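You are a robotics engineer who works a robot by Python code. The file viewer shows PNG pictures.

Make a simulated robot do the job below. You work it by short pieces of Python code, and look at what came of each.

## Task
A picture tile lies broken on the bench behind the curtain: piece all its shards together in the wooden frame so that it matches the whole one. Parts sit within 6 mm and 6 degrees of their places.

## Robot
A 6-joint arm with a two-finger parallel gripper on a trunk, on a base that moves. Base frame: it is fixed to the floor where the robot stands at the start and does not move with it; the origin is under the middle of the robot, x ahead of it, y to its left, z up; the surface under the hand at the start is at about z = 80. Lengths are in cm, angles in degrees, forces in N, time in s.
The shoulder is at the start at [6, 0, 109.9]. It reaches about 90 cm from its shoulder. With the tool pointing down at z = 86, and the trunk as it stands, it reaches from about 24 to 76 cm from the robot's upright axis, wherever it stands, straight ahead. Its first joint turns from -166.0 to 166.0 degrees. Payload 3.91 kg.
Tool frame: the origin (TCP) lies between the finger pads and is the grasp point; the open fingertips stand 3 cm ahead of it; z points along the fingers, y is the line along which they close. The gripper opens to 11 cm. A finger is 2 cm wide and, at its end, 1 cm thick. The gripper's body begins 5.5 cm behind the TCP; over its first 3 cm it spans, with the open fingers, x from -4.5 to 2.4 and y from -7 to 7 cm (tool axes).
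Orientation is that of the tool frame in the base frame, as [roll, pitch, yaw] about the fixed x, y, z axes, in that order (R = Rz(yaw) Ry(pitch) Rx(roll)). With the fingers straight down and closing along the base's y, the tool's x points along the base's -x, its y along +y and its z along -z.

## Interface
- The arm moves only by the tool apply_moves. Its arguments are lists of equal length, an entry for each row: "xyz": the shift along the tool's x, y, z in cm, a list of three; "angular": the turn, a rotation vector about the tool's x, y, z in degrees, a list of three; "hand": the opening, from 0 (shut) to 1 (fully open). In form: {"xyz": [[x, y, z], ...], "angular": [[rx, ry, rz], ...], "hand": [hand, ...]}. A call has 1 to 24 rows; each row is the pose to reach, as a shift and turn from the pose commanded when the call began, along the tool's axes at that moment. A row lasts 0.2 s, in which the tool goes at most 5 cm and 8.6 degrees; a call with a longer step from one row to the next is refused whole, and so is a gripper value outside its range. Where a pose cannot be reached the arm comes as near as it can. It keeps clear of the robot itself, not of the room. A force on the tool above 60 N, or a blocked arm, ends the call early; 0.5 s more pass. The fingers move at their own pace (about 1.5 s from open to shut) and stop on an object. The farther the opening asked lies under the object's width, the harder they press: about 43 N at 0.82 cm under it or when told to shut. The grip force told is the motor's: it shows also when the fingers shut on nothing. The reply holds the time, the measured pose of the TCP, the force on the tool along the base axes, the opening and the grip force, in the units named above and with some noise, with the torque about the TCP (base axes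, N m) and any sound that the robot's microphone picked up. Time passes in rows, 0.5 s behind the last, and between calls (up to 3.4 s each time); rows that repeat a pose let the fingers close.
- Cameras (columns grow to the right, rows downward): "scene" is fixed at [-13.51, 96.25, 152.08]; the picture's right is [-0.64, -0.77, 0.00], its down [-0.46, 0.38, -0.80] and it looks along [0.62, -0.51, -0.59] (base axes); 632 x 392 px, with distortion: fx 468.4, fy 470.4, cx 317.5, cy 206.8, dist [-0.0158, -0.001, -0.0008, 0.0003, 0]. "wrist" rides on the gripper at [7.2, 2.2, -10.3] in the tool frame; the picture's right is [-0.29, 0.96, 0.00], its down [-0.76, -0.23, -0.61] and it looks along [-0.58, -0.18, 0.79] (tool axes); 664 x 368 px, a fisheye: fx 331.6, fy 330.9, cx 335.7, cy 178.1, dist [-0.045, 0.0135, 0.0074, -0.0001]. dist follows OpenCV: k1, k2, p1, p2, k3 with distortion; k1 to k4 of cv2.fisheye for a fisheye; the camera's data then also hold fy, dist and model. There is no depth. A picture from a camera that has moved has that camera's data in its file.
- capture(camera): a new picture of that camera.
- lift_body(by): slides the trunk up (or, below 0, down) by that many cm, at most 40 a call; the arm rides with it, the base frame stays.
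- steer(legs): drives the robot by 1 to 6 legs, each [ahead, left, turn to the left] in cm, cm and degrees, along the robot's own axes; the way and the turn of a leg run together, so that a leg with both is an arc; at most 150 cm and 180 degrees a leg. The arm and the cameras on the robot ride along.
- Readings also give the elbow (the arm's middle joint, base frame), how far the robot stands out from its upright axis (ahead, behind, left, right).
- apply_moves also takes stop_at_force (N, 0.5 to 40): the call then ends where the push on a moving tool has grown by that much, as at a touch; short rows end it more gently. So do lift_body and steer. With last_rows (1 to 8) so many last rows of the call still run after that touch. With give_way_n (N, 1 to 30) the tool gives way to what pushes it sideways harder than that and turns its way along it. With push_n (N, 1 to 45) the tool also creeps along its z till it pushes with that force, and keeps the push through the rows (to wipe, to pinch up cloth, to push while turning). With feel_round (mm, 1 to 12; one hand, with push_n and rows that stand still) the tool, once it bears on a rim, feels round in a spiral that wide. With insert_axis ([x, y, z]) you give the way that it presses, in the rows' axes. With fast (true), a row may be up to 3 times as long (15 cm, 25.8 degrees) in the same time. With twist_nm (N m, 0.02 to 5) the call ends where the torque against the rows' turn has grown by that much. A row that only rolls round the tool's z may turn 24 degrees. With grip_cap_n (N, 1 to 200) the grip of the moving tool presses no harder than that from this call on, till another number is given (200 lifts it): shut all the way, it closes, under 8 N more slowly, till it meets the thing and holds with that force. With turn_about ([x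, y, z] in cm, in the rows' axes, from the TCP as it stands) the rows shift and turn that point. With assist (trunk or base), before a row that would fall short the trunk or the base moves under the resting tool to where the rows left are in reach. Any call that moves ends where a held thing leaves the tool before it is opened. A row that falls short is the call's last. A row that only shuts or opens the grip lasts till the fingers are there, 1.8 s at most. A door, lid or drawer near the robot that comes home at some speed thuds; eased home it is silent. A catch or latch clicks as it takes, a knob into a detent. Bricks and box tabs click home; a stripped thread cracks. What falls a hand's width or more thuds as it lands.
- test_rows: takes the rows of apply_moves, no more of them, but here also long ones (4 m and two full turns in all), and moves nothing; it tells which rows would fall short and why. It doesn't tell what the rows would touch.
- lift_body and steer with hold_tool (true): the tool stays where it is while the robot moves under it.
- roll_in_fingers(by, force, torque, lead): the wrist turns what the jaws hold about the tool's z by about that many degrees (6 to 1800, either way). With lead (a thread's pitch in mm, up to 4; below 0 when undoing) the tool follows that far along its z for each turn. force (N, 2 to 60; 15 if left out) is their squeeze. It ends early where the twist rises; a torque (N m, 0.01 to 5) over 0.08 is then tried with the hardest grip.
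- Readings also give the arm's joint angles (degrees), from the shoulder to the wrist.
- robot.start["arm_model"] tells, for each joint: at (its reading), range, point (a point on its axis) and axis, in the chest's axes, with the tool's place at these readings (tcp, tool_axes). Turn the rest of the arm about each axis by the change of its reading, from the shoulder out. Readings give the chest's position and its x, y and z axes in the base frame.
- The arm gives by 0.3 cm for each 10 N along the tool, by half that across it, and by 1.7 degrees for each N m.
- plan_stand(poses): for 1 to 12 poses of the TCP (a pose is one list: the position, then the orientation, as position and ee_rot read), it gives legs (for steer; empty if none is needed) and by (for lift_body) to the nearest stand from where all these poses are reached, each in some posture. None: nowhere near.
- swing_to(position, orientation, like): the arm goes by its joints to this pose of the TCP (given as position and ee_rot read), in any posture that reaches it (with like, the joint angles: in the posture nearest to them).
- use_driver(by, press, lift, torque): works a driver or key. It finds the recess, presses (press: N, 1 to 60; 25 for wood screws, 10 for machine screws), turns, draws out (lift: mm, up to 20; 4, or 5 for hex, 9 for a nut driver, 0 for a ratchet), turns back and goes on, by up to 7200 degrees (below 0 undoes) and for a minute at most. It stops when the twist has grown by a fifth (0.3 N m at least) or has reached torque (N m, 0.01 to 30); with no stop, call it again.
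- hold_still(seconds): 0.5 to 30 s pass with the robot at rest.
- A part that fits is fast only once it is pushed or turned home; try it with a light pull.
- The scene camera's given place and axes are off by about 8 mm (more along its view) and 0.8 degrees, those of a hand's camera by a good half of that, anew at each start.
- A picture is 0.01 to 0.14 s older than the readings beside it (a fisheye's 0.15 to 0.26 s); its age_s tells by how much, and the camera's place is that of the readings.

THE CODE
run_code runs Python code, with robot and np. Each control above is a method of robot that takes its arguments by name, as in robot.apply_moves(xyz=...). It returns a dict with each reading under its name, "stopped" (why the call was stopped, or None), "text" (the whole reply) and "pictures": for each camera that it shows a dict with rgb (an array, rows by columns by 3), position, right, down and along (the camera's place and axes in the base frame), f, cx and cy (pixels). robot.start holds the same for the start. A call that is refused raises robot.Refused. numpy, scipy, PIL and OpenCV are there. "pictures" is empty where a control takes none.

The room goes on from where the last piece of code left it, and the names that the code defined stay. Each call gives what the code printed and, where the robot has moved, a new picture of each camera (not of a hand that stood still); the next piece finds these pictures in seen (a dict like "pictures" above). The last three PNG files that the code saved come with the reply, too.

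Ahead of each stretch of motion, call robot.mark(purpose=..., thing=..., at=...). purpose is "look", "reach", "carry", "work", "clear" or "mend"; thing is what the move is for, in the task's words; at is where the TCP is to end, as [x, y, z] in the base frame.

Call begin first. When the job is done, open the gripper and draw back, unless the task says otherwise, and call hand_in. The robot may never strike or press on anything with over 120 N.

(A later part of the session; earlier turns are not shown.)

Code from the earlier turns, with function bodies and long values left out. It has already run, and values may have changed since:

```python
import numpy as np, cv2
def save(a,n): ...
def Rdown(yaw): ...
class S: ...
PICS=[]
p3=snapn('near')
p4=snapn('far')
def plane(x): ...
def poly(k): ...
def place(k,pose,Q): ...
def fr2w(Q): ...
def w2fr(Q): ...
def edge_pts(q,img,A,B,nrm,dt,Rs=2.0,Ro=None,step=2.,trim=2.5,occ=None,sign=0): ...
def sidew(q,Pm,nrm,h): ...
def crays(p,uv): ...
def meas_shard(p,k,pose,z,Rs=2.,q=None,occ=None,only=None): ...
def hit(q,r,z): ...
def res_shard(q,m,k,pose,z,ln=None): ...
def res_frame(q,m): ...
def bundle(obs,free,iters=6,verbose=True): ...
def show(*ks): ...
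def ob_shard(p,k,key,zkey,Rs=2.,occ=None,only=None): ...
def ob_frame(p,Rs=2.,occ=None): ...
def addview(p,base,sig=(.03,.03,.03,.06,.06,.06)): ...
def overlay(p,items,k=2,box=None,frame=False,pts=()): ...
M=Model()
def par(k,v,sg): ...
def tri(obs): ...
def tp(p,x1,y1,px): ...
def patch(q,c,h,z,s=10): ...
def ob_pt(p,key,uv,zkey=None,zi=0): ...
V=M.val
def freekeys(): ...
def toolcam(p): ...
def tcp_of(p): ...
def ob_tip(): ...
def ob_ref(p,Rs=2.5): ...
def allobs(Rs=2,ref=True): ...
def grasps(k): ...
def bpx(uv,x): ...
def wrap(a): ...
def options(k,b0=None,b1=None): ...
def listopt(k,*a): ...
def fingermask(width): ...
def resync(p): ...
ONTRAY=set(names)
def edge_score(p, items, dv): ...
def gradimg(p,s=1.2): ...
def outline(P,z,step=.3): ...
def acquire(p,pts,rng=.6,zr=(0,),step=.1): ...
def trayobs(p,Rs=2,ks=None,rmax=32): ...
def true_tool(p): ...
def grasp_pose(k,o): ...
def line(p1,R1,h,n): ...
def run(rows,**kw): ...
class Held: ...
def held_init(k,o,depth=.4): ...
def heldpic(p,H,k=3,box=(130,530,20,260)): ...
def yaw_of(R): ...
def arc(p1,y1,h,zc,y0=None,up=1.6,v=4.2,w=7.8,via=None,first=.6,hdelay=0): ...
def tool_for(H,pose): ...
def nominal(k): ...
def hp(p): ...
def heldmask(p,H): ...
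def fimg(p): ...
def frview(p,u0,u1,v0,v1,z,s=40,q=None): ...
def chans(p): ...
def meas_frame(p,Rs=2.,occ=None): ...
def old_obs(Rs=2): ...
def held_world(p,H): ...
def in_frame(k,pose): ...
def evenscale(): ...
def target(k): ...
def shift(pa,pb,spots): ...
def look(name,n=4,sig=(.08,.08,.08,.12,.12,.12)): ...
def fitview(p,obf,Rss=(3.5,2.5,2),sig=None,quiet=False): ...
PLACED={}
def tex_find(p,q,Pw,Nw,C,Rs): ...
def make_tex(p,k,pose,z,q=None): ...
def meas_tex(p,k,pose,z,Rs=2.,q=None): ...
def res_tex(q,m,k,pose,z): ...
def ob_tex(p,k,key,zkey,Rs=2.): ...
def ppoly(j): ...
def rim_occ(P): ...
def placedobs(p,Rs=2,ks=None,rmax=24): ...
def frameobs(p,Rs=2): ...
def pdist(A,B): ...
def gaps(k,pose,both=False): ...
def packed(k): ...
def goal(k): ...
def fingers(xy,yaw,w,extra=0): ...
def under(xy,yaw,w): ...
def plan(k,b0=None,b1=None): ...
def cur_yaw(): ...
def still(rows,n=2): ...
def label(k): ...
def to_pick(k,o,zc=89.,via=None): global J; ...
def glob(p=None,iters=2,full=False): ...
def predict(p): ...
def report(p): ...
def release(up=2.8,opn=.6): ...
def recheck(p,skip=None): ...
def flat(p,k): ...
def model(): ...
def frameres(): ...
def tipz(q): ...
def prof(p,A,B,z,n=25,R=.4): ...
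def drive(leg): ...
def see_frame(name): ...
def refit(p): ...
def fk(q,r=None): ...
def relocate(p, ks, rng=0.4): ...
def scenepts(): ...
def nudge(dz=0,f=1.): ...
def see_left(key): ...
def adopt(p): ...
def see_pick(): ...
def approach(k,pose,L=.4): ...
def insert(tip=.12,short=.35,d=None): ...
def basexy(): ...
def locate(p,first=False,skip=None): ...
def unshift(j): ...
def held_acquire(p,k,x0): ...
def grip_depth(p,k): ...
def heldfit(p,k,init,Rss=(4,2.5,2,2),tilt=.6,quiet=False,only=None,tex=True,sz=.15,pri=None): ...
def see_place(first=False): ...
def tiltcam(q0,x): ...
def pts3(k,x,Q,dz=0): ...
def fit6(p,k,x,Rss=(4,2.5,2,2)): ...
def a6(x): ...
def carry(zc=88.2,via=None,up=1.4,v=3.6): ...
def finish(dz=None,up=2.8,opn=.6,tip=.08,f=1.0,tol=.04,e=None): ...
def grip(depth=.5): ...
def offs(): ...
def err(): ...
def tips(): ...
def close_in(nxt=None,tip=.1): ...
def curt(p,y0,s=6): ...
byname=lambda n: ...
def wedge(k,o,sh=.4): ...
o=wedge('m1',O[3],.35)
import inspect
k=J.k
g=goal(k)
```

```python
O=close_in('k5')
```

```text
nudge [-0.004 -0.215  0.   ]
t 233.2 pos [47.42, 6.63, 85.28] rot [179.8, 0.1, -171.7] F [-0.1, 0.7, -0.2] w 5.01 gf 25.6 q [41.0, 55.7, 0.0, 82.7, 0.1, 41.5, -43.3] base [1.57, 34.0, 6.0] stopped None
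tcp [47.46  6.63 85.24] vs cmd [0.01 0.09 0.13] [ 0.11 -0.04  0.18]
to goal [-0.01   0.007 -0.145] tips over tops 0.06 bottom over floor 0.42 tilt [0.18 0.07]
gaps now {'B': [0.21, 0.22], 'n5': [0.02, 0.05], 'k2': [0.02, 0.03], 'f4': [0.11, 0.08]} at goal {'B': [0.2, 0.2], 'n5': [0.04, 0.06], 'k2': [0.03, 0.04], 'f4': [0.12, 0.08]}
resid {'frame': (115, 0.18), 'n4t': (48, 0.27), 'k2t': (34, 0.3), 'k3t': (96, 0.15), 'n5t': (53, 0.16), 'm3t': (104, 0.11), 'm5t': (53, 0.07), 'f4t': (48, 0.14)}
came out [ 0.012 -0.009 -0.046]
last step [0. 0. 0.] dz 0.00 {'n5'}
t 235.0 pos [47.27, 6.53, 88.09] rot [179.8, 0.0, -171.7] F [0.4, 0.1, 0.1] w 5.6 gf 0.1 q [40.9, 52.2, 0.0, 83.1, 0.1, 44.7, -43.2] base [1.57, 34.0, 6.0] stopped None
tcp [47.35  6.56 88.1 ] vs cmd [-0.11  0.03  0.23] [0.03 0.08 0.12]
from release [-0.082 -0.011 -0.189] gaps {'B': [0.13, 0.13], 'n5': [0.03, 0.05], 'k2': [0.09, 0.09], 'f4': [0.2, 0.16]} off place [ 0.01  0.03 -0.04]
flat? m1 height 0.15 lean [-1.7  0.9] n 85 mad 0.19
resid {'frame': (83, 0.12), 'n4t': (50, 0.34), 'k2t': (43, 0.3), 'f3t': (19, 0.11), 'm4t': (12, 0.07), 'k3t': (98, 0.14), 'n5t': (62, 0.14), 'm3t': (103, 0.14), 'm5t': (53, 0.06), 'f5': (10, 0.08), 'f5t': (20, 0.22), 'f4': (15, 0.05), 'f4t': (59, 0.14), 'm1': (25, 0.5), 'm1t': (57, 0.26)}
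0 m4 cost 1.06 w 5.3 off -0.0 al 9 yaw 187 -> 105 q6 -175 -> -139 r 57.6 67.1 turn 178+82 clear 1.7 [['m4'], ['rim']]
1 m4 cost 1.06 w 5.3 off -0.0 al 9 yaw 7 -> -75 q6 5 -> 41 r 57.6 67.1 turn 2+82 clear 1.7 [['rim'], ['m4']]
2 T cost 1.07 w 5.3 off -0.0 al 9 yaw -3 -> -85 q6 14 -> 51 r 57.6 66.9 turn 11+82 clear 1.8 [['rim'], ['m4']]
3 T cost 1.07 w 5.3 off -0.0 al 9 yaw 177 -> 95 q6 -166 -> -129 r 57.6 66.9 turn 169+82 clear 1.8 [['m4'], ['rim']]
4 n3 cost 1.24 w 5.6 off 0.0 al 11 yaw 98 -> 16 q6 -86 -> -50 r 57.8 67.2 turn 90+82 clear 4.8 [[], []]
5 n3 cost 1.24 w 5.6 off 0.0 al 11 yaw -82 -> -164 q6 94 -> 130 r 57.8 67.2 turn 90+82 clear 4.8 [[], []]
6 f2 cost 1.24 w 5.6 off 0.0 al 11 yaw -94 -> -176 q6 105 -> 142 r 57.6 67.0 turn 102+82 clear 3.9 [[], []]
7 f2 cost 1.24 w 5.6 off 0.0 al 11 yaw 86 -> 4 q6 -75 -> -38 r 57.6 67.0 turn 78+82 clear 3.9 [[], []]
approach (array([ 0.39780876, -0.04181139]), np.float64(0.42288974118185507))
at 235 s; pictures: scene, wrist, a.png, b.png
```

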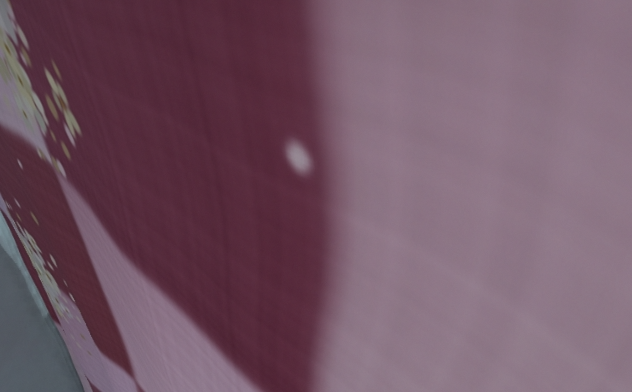

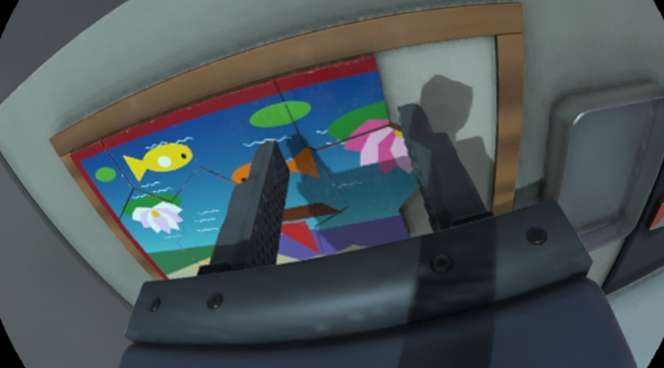

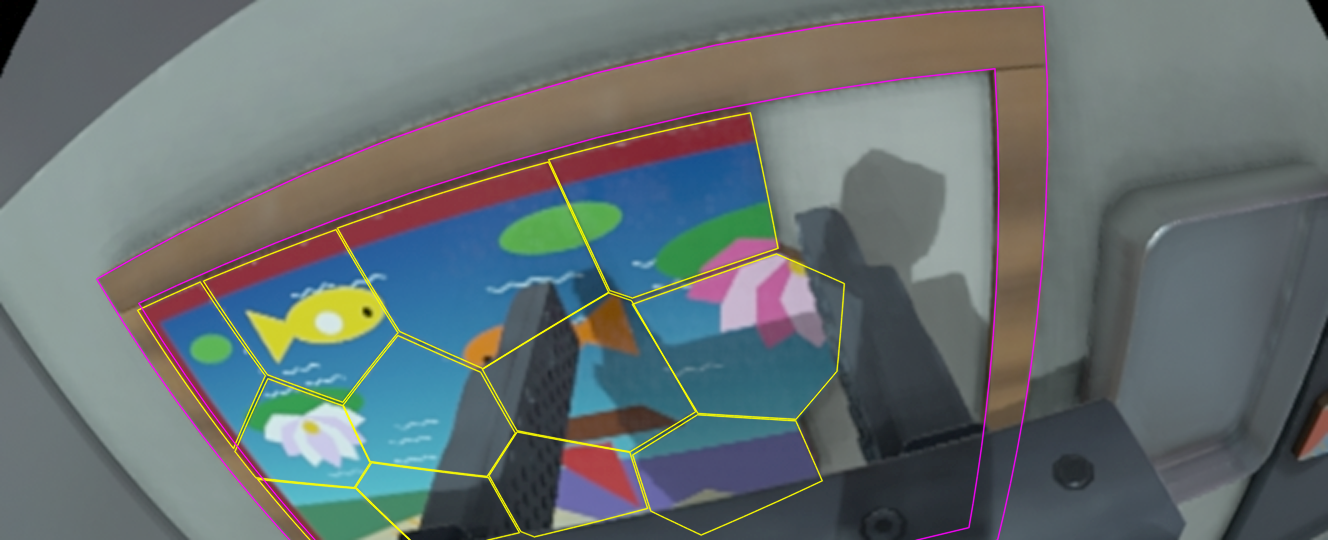

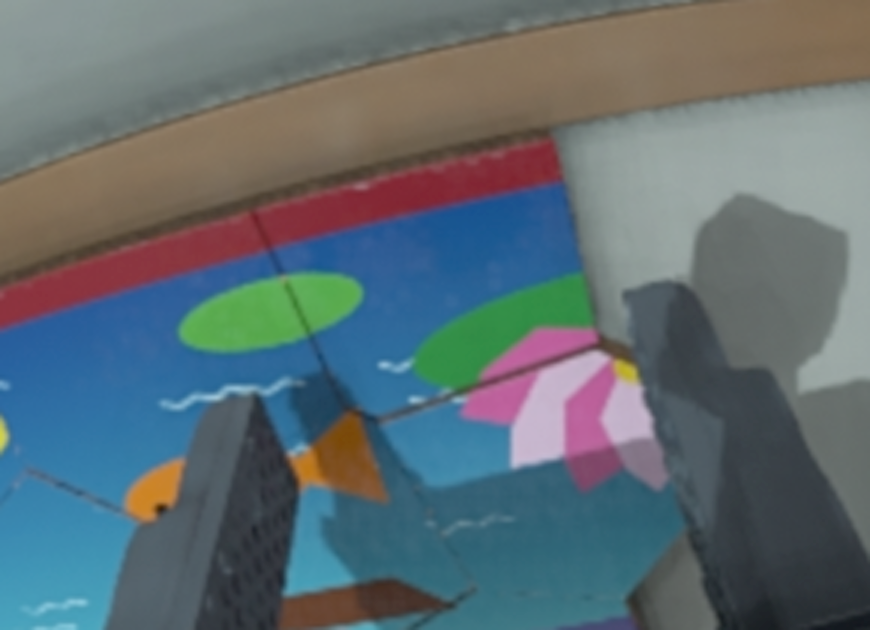

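```python
for k in ['k5','n3','k1','f1','m2','n2','k4','f2']:
    print(k,M.lab[k],'tray',V[('tray',k)].round(1));P=poly(k);print('   len',np.linalg.norm(np.roll(P,-1,0)-P,axis=1).round(1), 'gaps',{a:b.round(2).tolist() for a,b in gaps(k,goal(k)).items()})
from PIL import Image,ImageDraw
im=Image.new('RGB',(1100,800),'white');d=ImageDraw.Draw(im)
def px(P): return [(550-(p[1]-1.5)*32,400-(p[0]-55.1)*32) for p in P]
for k in M.lab:
    P=place(k,V[PLACED[k]] if k in PLACED else goal(k),poly(k));d.polygon(px(P),fill=(200,220,255) if k in PLACED else (255,240,200),outline='black');d.text(px([P.mean(0)])[0],k,fill='black')
im.save('c.png')
print(offs())
```

```text
k5 ['f2', 'T', 'n3', 'f3', 'm4'] tray [ 64.   45.5 357. ]
   len [4.7 5.9 5.1 0.6 4.5] gaps {'T': [0.21, 0.21], 'f3': [0.09, 0.09], 'm4': [0.05, 0.07]}
n3 ['T', 'k1', 'f5', 'f3', 'k5'] tray [40.6 58.7 75.5]
   len [4.8 3.9 2.5 5.1 5.1] gaps {'T': [0.22, 0.22], 'f5': [0.06, 0.04], 'f3': [0.1, 0.1]}
k1 ['T', 'k4', 'f1', 'f5', 'n3'] tray [57.8 79.7  2.5]
   len [7.4 5.2 1.  5.5 3.9] gaps {'T': [0.14, 0.14], 'f5': [0.06, 0.03]}
f1 ['k4', 'L', 'm2', 'f4', 'f5', 'k1'] tray [ 68.1  80.9 233. ]
   len [5.8 3.2 5.7 2.4 3.5 1. ] gaps {'L': [0.15, 0.15], 'f4': [0.06, 0.04], 'f5': [0.08, 0.06]}
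m2 ['f4', 'f1', 'L', 'n2'] tray [ 49.5  69.4 275.2]
   len [3.2 5.6 6.8 5.3] gaps {'f4': [0.1, 0.07], 'L': [0.2, 0.21]}
n2 ['B', 'm1', 'f4', 'm2', 'L'] tray [39.7 67.4 97.2]
   len [6.8 4.1 2.3 5.4 3.4] gaps {'B': [0.23, 0.23], 'm1': [0.03, 0.04], 'f4': [0.11, 0.09], 'L': [0.15, 0.15]}
k4 ['T', 'L', 'f1', 'k1'] tray [ 62.2  53.9 357.5]
   len [4.9 6.2 5.7 5.2] gaps {'T': [0.19, 0.19], 'L': [0.17, 0.17]}
f2 ['R', 'T', 'k5', 'm4', 'n1'] tray [69.3 72.7  9.7]
   len [3.4 6.6 4.7 1.  6.2] gaps {'R': [0.18, 0.18], 'T': [0.16, 0.16], 'm4': [0.06, 0.07], 'n1': [0.06, 0.03]}
{'n4': [0.03, -0.0, -0.23], 'k2': [-0.02, 0.01, -0.36], 'f3': [-0.09, 0.02, 0.06], 'm4': [-0.02, 0.05, -0.2], 'k3': [0.08, 0.06, -0.24], 'n1': [0.03, 0.12, 0.21], 'n5': [0.04, 0.1, -0.3], 'm3': [0.02, 0.14, -0.45], 'm5': [0.0, 0.11, -0.0], 'f5': [0.04, 0.0, 0.31], 'f4': [0.09, -0.06, 0.5], 'm1': [0.01, 0.03, -0.04]}
None
at 235 s; pictures: c.png
```

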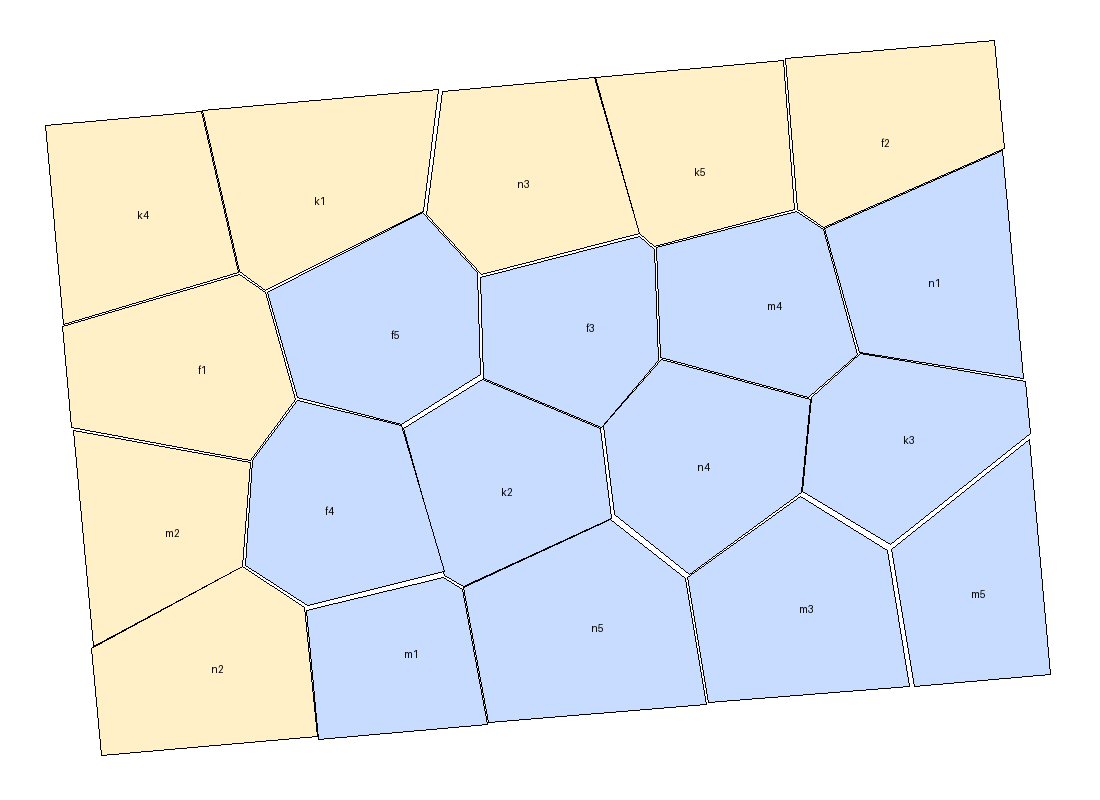

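```python
o=wedge('k5',O[5],.35);print({a:(np.round(b,1) if not isinstance(b,(list,str)) else b) for a,b in o.items()})
to_pick('k5',o,zc=88.5)
```

```text
w 5.50 turn -5.7 r 57.6 66.9 clear 4.7 spans [[-3.1, 2.0], [2.1, -2.5]] com -0.3
Traceback (most recent call last):
  File "code107", line 1, in <module>
    o=wedge('k5',O[5],.35);print({a:(np.round(b,1) if not isinstance(b,(list,str)) else b) for a,b in o.items()})
                                     ~~~~~~~~^^^^^
numpy._core._exceptions._UFuncOutputCastingError: Cannot cast ufunc 'multiply' output from dtype('float64') to dtype('bool') with casting rule 'same_kind'
at 235 s; pictures: none, as the robot has not moved
```

```python
to_pick('k5',o,zc=88.5)
```

```text
t 239.1 pos [64.03, 45.14, 86.21] rot [179.9, -0.2, 92.3] F [-1.0, 0.1, 0.1] w 6.57 gf 0.1 q [-4.7, 64.3, 0.0, 60.5, 0.3, 55.2, 98.4] base [1.57, 34.0, 6.0] stopped None
tcp [64.09 45.22 86.19] vs cmd [-0.02 -0.   -0.01] [ 0.23 -0.04  0.16]
shard moved in model [-0.001 -0.004  0.136] edgels 105 view [-0.18 -0.12  0.02  0.1   0.06  0.17] resid {'k4': 0.14, 'k5': 0.15}
to go [0.13 0.16] -0.26 z 86.13
at 239 s; pictures: scene, wrist, a.png
```

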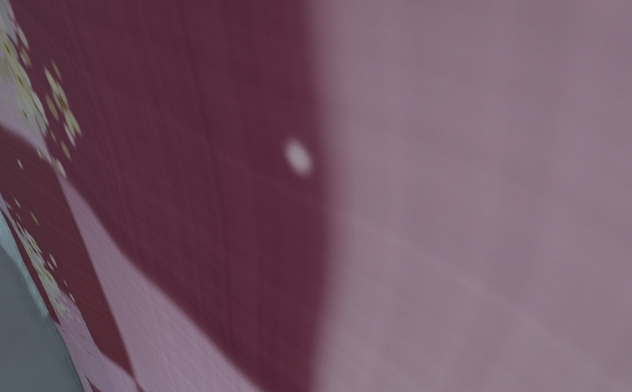

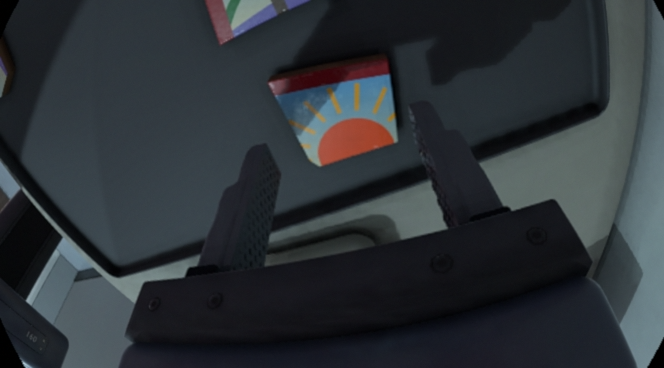

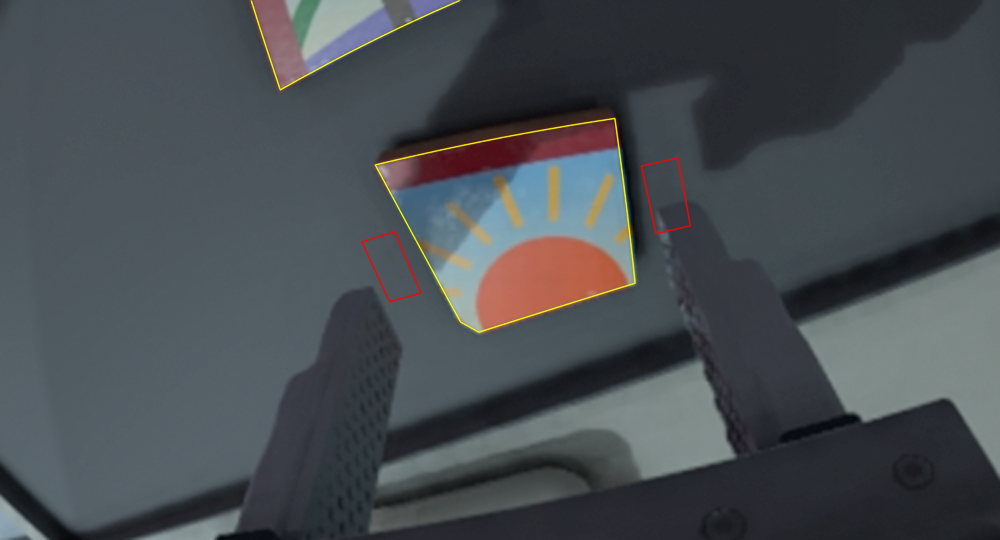

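```python
print([k for k in V if not (isinstance(k,tuple) and k[0] in('view','tray','pl','seed'))][:80])
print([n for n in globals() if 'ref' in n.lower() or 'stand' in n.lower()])
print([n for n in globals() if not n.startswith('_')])
```

```text
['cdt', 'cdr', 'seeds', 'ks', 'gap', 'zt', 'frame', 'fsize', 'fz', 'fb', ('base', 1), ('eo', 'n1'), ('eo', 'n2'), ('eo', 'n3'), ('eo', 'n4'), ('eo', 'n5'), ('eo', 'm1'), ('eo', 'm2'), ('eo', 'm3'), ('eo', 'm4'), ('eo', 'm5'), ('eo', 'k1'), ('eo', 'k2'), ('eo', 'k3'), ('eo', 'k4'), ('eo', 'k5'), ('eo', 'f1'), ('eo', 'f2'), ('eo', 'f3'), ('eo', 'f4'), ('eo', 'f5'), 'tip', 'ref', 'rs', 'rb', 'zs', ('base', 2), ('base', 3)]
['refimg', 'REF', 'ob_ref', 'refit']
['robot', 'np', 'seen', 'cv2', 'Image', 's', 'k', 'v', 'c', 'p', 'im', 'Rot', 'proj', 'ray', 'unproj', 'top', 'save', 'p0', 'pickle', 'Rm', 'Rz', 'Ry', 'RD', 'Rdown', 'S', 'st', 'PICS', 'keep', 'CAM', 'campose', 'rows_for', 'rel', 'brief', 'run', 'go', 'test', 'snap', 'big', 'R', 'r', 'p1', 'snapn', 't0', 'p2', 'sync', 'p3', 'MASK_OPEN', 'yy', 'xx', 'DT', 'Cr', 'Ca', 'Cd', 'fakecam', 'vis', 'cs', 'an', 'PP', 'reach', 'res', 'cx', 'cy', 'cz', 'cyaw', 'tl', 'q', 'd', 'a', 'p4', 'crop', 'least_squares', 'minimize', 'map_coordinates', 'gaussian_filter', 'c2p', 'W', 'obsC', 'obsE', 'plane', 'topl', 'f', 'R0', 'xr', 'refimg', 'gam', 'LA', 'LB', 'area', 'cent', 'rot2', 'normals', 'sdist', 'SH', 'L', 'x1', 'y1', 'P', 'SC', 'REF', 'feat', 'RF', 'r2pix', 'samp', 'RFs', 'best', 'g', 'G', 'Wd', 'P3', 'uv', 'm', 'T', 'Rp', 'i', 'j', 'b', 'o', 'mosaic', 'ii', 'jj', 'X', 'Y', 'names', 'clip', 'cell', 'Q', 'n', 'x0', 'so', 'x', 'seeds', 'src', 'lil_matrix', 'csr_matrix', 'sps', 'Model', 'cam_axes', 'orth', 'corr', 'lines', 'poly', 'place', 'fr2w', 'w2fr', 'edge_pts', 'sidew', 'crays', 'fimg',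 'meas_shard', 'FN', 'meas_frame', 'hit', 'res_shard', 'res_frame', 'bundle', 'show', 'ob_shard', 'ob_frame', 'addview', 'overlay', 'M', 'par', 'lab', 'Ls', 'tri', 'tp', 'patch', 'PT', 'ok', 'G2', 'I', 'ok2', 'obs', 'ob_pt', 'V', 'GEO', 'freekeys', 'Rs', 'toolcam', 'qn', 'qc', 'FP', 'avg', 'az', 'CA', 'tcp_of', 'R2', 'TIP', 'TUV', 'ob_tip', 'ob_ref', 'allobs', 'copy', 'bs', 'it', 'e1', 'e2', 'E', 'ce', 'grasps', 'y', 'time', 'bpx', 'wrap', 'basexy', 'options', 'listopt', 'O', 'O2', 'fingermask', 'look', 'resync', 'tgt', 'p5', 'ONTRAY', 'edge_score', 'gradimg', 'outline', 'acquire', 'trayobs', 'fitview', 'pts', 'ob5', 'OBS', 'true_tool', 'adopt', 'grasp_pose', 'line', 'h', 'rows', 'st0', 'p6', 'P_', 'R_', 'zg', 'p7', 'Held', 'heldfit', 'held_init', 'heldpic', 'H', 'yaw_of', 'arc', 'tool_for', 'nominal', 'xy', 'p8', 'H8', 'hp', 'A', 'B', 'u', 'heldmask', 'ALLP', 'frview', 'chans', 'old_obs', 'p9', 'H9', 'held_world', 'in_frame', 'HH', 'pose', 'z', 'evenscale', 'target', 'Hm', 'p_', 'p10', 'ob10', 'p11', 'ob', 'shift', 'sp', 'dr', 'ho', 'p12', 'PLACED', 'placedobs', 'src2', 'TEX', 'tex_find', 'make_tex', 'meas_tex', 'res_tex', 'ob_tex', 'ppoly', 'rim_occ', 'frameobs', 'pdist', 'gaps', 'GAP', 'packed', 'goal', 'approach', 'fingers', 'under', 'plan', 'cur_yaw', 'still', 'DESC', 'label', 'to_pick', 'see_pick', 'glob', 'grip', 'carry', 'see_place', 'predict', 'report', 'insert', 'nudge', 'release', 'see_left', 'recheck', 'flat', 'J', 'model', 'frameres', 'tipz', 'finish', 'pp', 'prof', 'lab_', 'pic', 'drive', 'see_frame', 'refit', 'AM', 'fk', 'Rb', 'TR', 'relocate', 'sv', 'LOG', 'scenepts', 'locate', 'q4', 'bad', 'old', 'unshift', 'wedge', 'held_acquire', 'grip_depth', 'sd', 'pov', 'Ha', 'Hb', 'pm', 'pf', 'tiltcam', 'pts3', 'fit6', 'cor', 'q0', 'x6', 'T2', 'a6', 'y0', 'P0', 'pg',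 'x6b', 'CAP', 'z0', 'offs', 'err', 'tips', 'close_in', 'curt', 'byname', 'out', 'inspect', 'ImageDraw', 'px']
at 239 s; pictures: none, as the robot has not moved
```

```python
print(V['ref'],V['rs'],V['rb'])
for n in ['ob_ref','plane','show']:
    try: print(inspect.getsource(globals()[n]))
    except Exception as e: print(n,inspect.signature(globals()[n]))
print(o['b'],o['y1'],Rdown(o['y1'])@np.array([7.2,2.2,-10.3])+[*o['b'],84.5])
print(list(PICS)[:20])
```

```text
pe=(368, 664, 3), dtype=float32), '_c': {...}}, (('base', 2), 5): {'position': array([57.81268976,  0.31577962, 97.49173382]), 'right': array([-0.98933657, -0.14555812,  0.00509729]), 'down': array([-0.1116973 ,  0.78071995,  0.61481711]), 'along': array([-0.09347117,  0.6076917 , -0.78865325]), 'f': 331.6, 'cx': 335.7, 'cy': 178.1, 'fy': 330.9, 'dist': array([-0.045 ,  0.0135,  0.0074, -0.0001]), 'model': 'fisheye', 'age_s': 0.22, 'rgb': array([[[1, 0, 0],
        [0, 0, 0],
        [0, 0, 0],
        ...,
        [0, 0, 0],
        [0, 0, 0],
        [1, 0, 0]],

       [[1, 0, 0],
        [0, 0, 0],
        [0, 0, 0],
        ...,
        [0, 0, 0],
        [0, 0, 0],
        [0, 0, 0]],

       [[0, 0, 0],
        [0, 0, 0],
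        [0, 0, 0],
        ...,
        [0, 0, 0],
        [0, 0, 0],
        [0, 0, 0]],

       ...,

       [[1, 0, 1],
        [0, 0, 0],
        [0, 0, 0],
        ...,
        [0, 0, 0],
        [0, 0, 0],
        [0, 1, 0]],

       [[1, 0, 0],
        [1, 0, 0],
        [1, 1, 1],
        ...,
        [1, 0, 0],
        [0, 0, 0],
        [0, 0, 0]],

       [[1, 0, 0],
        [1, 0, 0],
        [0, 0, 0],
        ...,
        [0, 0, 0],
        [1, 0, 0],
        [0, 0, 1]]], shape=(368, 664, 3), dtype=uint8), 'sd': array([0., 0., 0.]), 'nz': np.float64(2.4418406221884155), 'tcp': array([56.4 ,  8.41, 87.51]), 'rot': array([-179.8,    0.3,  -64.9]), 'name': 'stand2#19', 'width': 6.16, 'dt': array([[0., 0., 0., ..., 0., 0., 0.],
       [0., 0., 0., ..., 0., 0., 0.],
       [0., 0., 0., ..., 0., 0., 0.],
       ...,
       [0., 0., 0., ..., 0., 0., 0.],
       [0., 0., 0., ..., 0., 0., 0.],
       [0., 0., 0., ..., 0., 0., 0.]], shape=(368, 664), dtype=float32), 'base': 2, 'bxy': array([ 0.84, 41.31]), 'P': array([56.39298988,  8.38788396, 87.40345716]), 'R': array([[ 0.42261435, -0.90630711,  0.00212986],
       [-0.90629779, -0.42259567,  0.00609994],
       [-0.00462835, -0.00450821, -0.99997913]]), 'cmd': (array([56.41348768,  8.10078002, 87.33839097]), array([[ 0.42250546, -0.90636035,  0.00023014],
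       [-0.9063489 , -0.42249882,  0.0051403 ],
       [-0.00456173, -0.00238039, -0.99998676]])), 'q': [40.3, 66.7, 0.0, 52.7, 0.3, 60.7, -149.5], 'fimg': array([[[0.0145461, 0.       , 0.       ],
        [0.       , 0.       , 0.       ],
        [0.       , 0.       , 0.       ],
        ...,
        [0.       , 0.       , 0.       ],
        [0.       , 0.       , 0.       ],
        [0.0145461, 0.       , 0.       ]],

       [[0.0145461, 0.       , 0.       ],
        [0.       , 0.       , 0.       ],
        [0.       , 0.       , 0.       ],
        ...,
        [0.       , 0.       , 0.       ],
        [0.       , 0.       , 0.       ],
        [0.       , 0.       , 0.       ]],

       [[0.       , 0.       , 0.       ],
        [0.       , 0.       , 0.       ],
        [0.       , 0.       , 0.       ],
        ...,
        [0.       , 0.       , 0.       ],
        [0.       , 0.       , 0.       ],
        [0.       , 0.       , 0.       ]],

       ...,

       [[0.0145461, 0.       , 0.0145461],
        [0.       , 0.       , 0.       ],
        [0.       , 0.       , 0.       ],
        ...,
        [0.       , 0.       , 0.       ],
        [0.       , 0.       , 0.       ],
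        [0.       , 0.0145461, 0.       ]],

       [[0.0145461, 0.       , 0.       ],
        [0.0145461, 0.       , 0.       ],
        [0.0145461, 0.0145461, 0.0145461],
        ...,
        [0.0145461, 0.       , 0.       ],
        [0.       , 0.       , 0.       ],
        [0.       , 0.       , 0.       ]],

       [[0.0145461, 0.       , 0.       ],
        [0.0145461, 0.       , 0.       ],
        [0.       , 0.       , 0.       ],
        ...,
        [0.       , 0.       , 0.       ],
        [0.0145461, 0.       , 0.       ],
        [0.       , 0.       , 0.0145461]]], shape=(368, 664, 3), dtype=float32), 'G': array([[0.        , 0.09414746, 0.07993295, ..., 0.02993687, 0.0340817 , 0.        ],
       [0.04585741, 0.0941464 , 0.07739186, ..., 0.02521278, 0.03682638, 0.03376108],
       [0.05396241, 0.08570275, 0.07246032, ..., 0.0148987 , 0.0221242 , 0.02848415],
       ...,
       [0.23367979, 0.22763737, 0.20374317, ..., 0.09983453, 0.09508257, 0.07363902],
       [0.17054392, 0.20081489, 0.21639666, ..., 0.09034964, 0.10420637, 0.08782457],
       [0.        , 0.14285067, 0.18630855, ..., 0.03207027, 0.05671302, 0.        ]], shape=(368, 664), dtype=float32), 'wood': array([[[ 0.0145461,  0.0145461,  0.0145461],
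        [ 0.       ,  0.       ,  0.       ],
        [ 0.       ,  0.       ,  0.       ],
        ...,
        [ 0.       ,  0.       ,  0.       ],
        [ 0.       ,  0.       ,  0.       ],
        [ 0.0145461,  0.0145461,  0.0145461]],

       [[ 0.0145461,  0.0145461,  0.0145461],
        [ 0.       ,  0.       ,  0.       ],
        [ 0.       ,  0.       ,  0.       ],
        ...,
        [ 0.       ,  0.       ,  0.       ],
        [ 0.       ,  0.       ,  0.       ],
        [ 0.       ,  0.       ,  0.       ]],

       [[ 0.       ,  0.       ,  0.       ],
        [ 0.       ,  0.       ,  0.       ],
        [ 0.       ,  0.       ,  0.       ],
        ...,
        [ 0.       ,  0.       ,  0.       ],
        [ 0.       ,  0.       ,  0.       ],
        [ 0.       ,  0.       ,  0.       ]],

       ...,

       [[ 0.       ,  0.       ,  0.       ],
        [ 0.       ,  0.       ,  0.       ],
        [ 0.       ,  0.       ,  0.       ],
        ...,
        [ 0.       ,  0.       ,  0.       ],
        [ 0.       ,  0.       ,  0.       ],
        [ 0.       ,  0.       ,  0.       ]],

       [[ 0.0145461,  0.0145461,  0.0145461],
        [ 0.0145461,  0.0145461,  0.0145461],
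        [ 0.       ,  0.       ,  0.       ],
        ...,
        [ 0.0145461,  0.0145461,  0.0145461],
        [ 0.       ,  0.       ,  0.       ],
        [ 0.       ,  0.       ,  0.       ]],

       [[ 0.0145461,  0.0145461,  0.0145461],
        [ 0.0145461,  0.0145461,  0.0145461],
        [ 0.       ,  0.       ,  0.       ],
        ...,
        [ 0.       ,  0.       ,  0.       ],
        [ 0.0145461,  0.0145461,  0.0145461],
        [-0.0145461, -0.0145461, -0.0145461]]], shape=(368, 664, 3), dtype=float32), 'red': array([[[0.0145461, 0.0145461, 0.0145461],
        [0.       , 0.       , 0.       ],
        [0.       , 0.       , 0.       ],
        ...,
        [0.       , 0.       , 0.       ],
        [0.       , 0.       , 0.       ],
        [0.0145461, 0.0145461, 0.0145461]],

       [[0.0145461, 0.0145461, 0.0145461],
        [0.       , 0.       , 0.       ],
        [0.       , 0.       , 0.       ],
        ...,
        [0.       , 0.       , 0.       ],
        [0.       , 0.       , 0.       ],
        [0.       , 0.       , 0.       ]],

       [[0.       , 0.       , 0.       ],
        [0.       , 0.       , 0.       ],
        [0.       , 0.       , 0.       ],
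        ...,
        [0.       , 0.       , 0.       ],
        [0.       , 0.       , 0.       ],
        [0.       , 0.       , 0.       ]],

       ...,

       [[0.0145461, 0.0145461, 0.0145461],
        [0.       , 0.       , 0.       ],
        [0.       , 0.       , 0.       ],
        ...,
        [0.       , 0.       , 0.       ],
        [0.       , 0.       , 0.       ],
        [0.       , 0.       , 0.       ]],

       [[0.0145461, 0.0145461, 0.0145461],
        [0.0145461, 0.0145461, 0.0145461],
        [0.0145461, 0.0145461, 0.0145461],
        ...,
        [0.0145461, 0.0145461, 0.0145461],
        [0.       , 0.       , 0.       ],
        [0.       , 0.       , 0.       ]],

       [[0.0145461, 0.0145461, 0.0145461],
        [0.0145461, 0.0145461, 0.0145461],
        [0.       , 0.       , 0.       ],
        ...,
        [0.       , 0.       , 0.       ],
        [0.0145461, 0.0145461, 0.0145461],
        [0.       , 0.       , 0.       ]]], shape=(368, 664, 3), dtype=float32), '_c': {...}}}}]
at 239 s; pictures: none, as the robot has not moved
```

```python
print(V['ref'],V['rs'],V['rb'])
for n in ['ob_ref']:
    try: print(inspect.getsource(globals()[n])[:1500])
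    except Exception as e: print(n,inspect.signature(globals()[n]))
print(o['b'],o['y1'],Rdown(o['y1'])@np.array([7.2,2.2,-10.3])+[*o['b'],84.5])
save(p4['rgb'],'a.png');save(p3['rgb'],'b.png')
```

```text
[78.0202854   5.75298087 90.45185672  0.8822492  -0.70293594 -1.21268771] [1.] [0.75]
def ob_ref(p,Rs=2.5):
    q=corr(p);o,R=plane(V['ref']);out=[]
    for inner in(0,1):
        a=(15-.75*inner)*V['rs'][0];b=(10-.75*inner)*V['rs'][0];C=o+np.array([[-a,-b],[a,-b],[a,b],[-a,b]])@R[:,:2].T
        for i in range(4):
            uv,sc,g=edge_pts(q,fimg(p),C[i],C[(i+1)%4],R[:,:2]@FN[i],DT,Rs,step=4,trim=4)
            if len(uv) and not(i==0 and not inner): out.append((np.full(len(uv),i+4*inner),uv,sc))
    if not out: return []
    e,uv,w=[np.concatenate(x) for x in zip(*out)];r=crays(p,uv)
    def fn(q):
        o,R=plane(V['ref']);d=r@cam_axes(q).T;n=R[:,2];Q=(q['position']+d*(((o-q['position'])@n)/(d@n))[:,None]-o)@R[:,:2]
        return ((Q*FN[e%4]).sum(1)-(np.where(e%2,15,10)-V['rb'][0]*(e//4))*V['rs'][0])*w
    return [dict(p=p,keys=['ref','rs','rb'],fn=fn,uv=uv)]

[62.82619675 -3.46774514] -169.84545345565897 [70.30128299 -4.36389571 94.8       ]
at 239 s; pictures: a.png, b.png
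```

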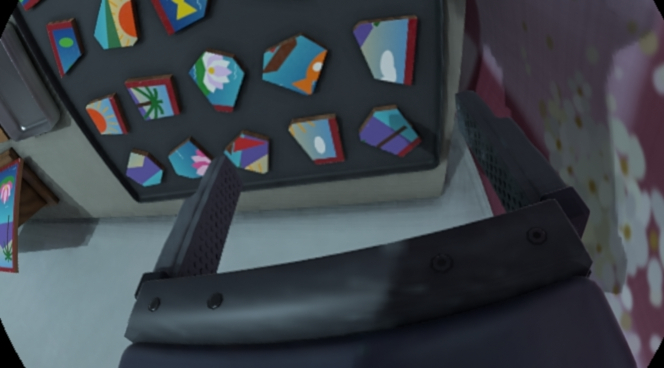

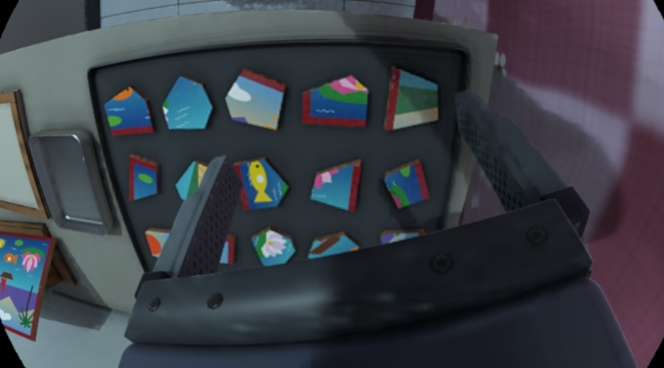

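```python
oo,RR=plane(V['ref']);C=oo+np.array([[-15,-10],[15,-10],[15,10],[-15,10]])@RR[:,:2].T;print(C.round(1),RR[:,2])
cam=Rdown(o['y1'])@np.array([7.2,2.2,-10.3])+[*o['b'],84.5];print('dist to plane',(cam-oo)@RR[:,2])
```

```text
[[ 69.8  19.3  81.8]
 [ 76.5 -10.   81.8]
 [ 86.2  -7.8  99.1]
 [ 79.5  21.5  99.1]] [-0.84618388 -0.19346689  0.49653136]
dist to plane 10.647965612604526
at 239 s; pictures: none, as the robot has not moved
```

```python
if grip(.55): carry()
```

```text
t 241.4 pos [64.13, 45.34, 83.95] rot [179.8, 0.2, 91.7] F [-0.5, -0.1, 2.5] w 5.37 gf 25.8 q [-5.0, 67.1, 0.0, 59.3, -0.2, 53.5, 99.5] base [1.57, 34.0, 6.0] stopped None
width 5.37 expected 5.50
tcp [64.21 45.34 83.89] vs cmd [0.09 0.13 0.22] [-0.26 -0.15 -0.23]
depth by the tray 0.38 +- 0.14 lean [-0.13  0.16] n 93
held k5 [-0.31 -0.09 85.6  -2.59 -0.08  0.1 ] depth 0.41 mad 0.16 tex 104 0.13 {'f2': (12, -0.1), 'T': (14, -0.4), 'n3': (22, -0.1), 'f3': (3, -0.2), 'm4': (42, 0.1)}
from plan [-0.02 -0.03  0.66 -0.09 -0.08  0.1 ]
t 246.1 pos [62.94, -3.28, 86.52] rot [179.9, 0.0, 9.4] F [0.1, 0.6, 0.0] w 5.37 gf 25.8 q [40.2, 79.9, 0.0, 26.1, -0.1, 73.8, 136.6] base [1.57, 34.0, 6.0] stopped None
tcp [63.01 -3.26 86.56] vs cmd [-0.05  0.21  0.26] [-0.11 -0.01 -0.11]
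held k5 [-0.29 -0.1  85.37 -2.62 -0.05  0.22] depth 0.38 mad 0.60 tex 85 0.14 {'f2': (10, -0.4), 'T': (20, -0.3), 'n3': (22, -0.2), 'f3': (3, -0.3), 'm4': (40, -0.6)}
since the grip [ 0.02 -0.01 -0.23 -0.03  0.03  0.12]
to goal [-0.303 -0.095  0.296] tips over tops 1.27 bottom over floor 1.65 tilt [-0.2  -0.03]
gaps now {'T': [-0.08, -0.12], 'f3': [0.25, 0.25], 'm4': [0.38, 0.37]} at goal {'T': [0.21, 0.21], 'f3': [0.09, 0.09], 'm4': [0.05, 0.07]}
resid {'frame': (150, 0.16), 'n4t': (11, 0.4), 'f3t': (42, 0.15), 'm4t': (73, 0.16), 'n1': (32, 0.06), 'n1t': (27, 0.13), 'f5': (62, 0.26), 'f5t': (28, 0.18)}
at 246 s; pictures: scene, wrist, a.png
```

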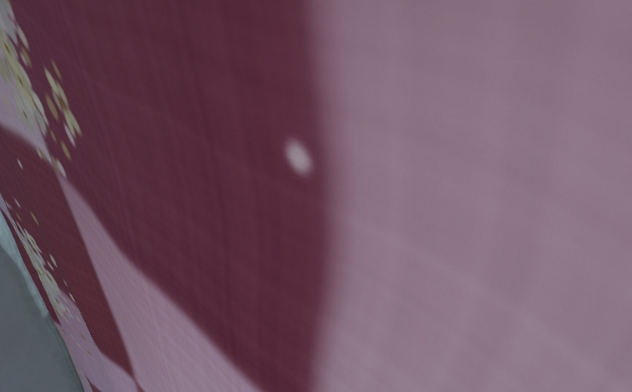

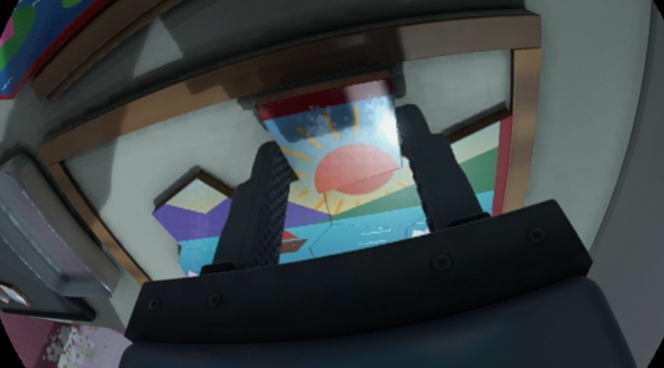

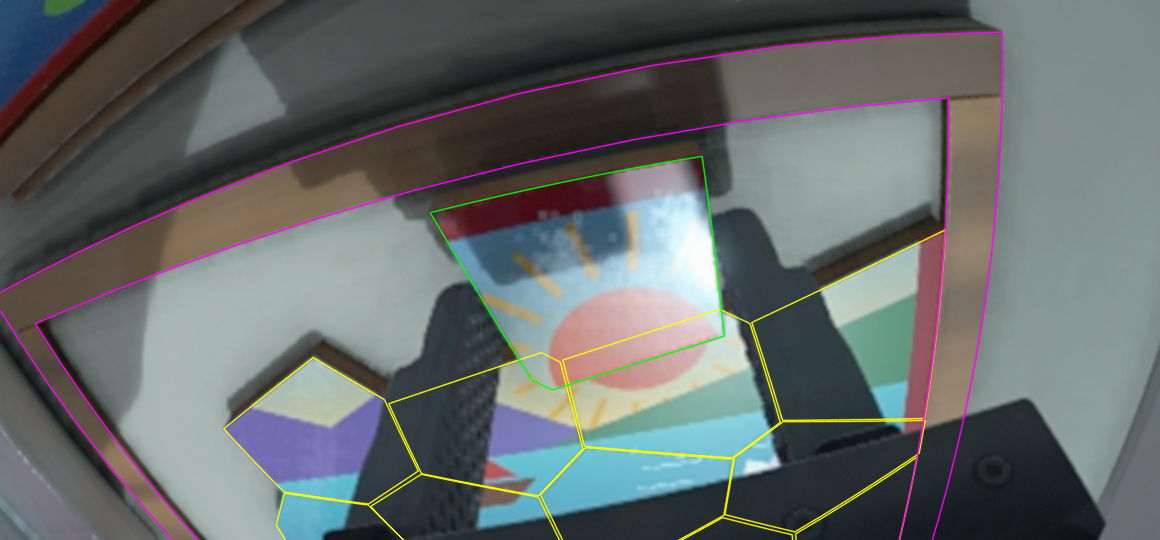

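```python
insert(tip=.18,short=.3,d=[.3,-.06])
```

```text
approach [ 0.3  -0.06] clear 0.42 under [[], []] set() z 85.18
t 247.6 pos [62.96, -3.44, 85.39] rot [179.9, 0.0, 9.4] F [0.7, -0.4, -0.3] w 5.37 gf 25.6 q [40.3, 81.2, 0.0, 25.5, -0.1, 73.2, 136.5] base [1.57, 34.0, 6.0] stopped None
tcp [62.98 -3.42 85.39] vs cmd [0.2  0.   0.21] [-0.05 -0.01 -0.4 ]
to goal [-0.312  0.061  0.287] tips over tops 0.26 bottom over floor 0.64 tilt [-0.19 -0.01]
gaps now {'T': [-0.08, -0.11], 'f3': [0.36, 0.36], 'm4': [0.35, 0.34]} at goal {'T': [0.21, 0.21], 'f3': [0.09, 0.09], 'm4': [0.05, 0.07]}
resid {'frame': (149, 0.18), 'f3t': (42, 0.18), 'm4t': (85, 0.11), 'n1': (32, 0.08), 'n1t': (20, 0.12), 'f5': (61, 0.2), 'f5t': (29, 0.19)}
came out [ 0.223 -0.043  0.077]
at 248 s; pictures: scene, wrist, a.png
```

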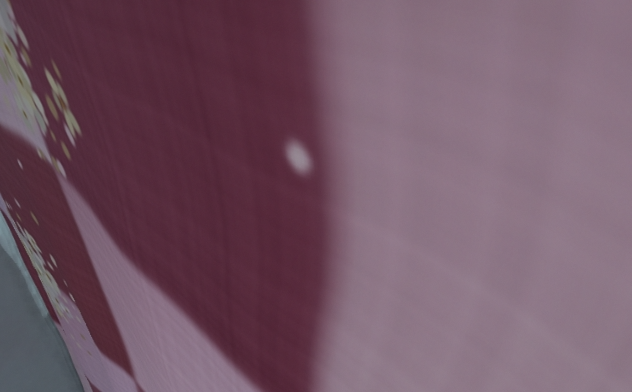

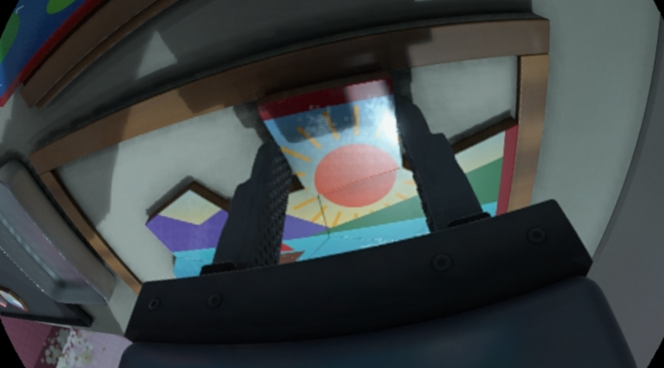

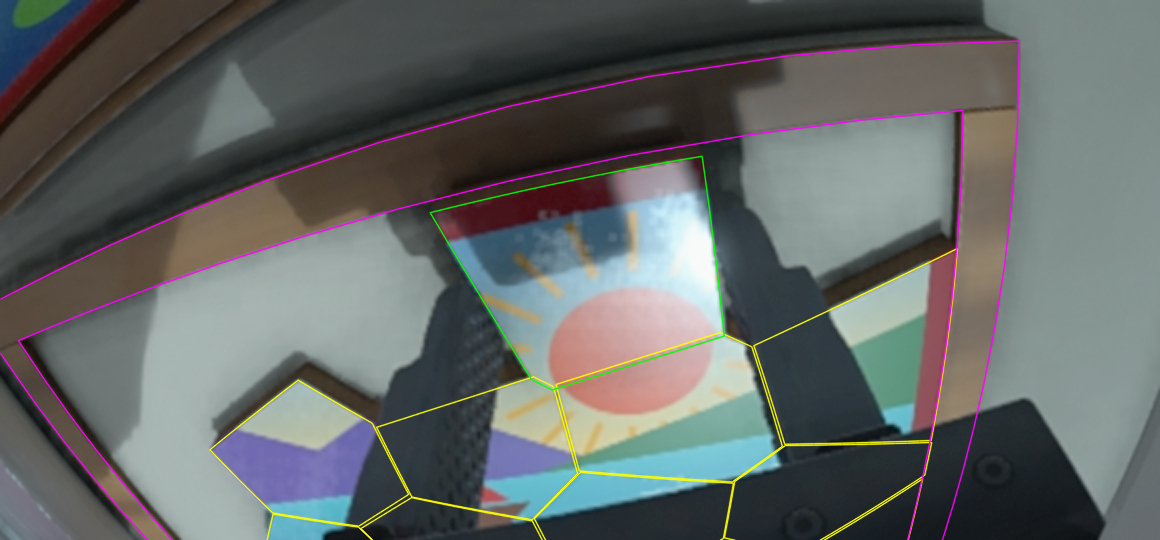

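```python
nudge(dz=-.08)
```

```text
nudge [-0.312  0.061  0.287]
t 248.6 pos [62.54, -3.39, 85.35] rot [179.8, 0.0, 9.7] F [0.0, 0.0, 0.1] w 5.37 gf 25.3 q [40.5, 80.4, 0.0, 27.1, -0.1, 72.4, 135.8] base [1.57, 34.0, 6.0] stopped None
tcp [62.58 -3.34 85.32] vs cmd [-0.11  0.06  0.14] [-0.08  0.   -0.18]
to goal [ 0.026 -0.015 -0.201] tips over tops 0.24 bottom over floor 0.62 tilt [-0.18  0.02]
gaps now {'T': [0.23, 0.25], 'f3': [0.06, 0.06], 'm4': [0.02, 0.05]} at goal {'T': [0.21, 0.21], 'f3': [0.09, 0.09], 'm4': [0.05, 0.07]}
resid {'frame': (154, 0.18), 'f3t': (39, 0.12), 'm4t': (79, 0.14), 'n1': (35, 0.09), 'n1t': (22, 0.08), 'f5': (64, 0.18), 'f5t': (30, 0.22)}
came out [-0.024  0.014  0.066]
at 249 s; pictures: scene, wrist, a.png
```

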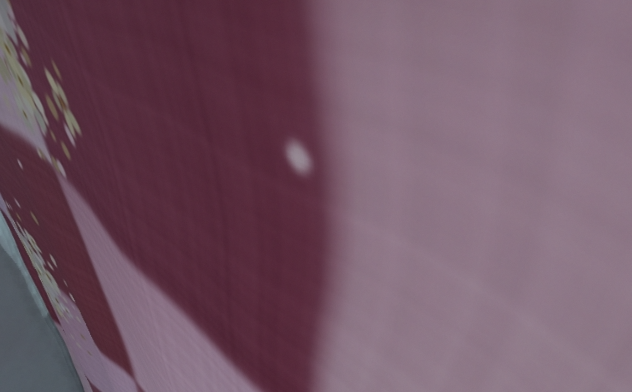

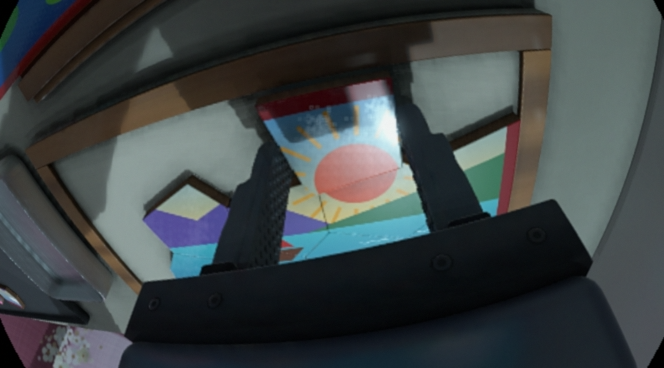

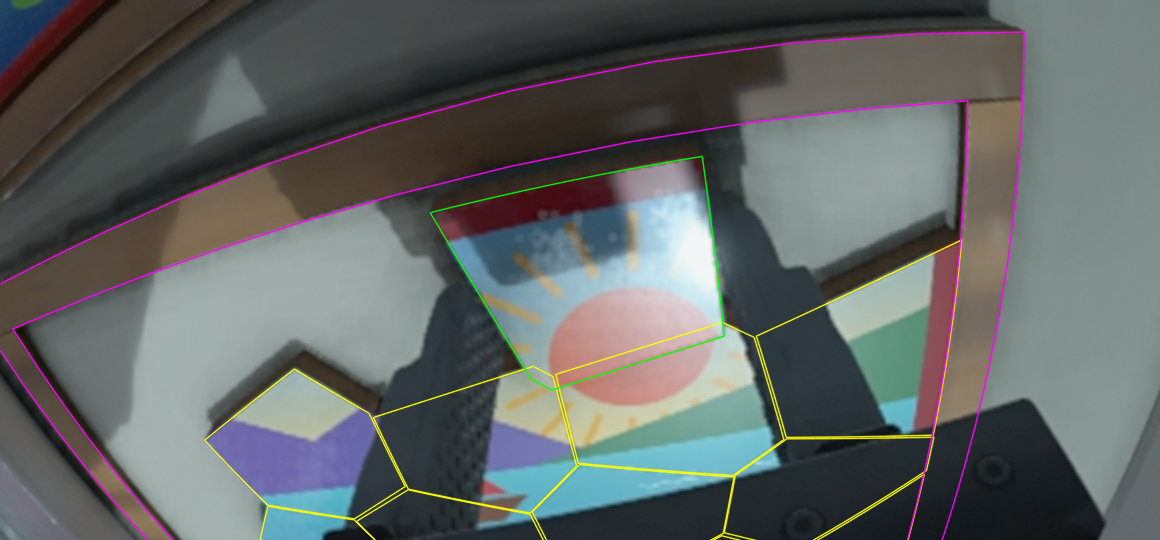

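```python
finish(e=[.03,0,0]);O=plan('n3')
```

```text
last step [0.03 0.   0.  ] dz -0.52 set()
t 249.6 pos [62.44, -3.38, 84.77] rot [179.8, 0.1, 9.7] F [0.3, -0.8, -0.1] w 5.37 gf 26.2 q [40.5, 81.0, 0.0, 26.9, -0.1, 72.0, 135.8] base [1.57, 34.0, 6.0] stopped None
t 251.4 pos [62.61, -3.32, 87.73] rot [179.9, 0.1, 9.7] F [0.5, 0.3, 0.4] w 6.0 gf 0.1 q [40.4, 78.4, 0.0, 27.2, -0.1, 74.4, 135.9] base [1.57, 34.0, 6.0] stopped None
tcp [62.63 -3.32 87.69] vs cmd [-0.07  0.06  0.17] [-0.02  0.12 -0.15]
shifted m4 [-0.042  0.003  0.383]
from release [-0.058 -0.079  0.211] gaps {'T': [0.25, 0.29], 'f3': [0.09, 0.1], 'm4': [0.03, 0.04]} off place [-0.14 -0.01  0.4 ]
flat? k5 height -0.11 lean [-0.3  0.6] n 173 mad 0.16
resid {'frame': (152, 0.14), 'n4t': (43, 0.49), 'f3': (8, 0.12), 'f3t': (54, 0.19), 'm4t': (89, 0.1), 'k3t': (26, 0.37), 'n1': (27, 0.08), 'n1t': (25, 0.15), 'f5': (60, 0.18), 'f5t': (28, 0.34), 'f4': (13, 0.43), 'f4t': (8, 0.11), 'k5': (75, 0.54), 'k5t': (96, 0.14)}
0 k5 cost 0.11 w 6.2 off -0.1 al 0 yaw -4 -> -164 q6 40 -> 134 r 41.1 63.3 turn 166+160 clear 0.8 [['k5'], ['f5']]
1 k5 cost 0.11 w 6.2 off -0.1 al 0 yaw 176 -> 16 q6 -140 -> -46 r 41.1 63.3 turn 346+160 clear 0.8 [['f5'], ['k5']]
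2 f5 cost 0.71 w 6.8 off -0.2 al 0 yaw 203 -> 43 q6 -166 -> -73 r 41.0 63.8 turn 373+160 clear 0.1 [['f5'], ['k5', 'rim']]
3 f5 cost 0.71 w 6.8 off -0.2 al 0 yaw 23 -> -137 q6 14 -> 107 r 41.0 63.8 turn 193+160 clear 0.1 [['k5', 'rim'], ['f5']]
4 f3 cost 1.04 w 5.7 off -0.0 al 9 yaw -95 -> 104 q6 132 -> -135 r 41.1 63.6 turn 75+200 clear 3.9 [['f3'], ['rim']]
5 f3 cost 1.04 w 5.7 off -0.0 al 9 yaw 85 -> -76 q6 -48 -> 45 r 41.1 63.6 turn 255+160 clear 3.9 [['rim'], ['f3']]
6 T cost 1.05 w 5.7 off 0.0 al 9 yaw 76 -> -85 q6 -39 -> 55 r 41.2 63.5 turn 246+160 clear 3.5 [['rim'], ['f3']]
7 T cost 1.05 w 5.7 off 0.0 al 9 yaw -104 -> 95 q6 141 -> -125 r 41.2 63.5 turn 66+200 clear 3.5 [['f3'], ['rim']]
approach (array([0.35640261, 0.1815962 ]), np.float64(0.14033658387626247))
at 251 s; pictures: scene, wrist, a.png, b.png
```

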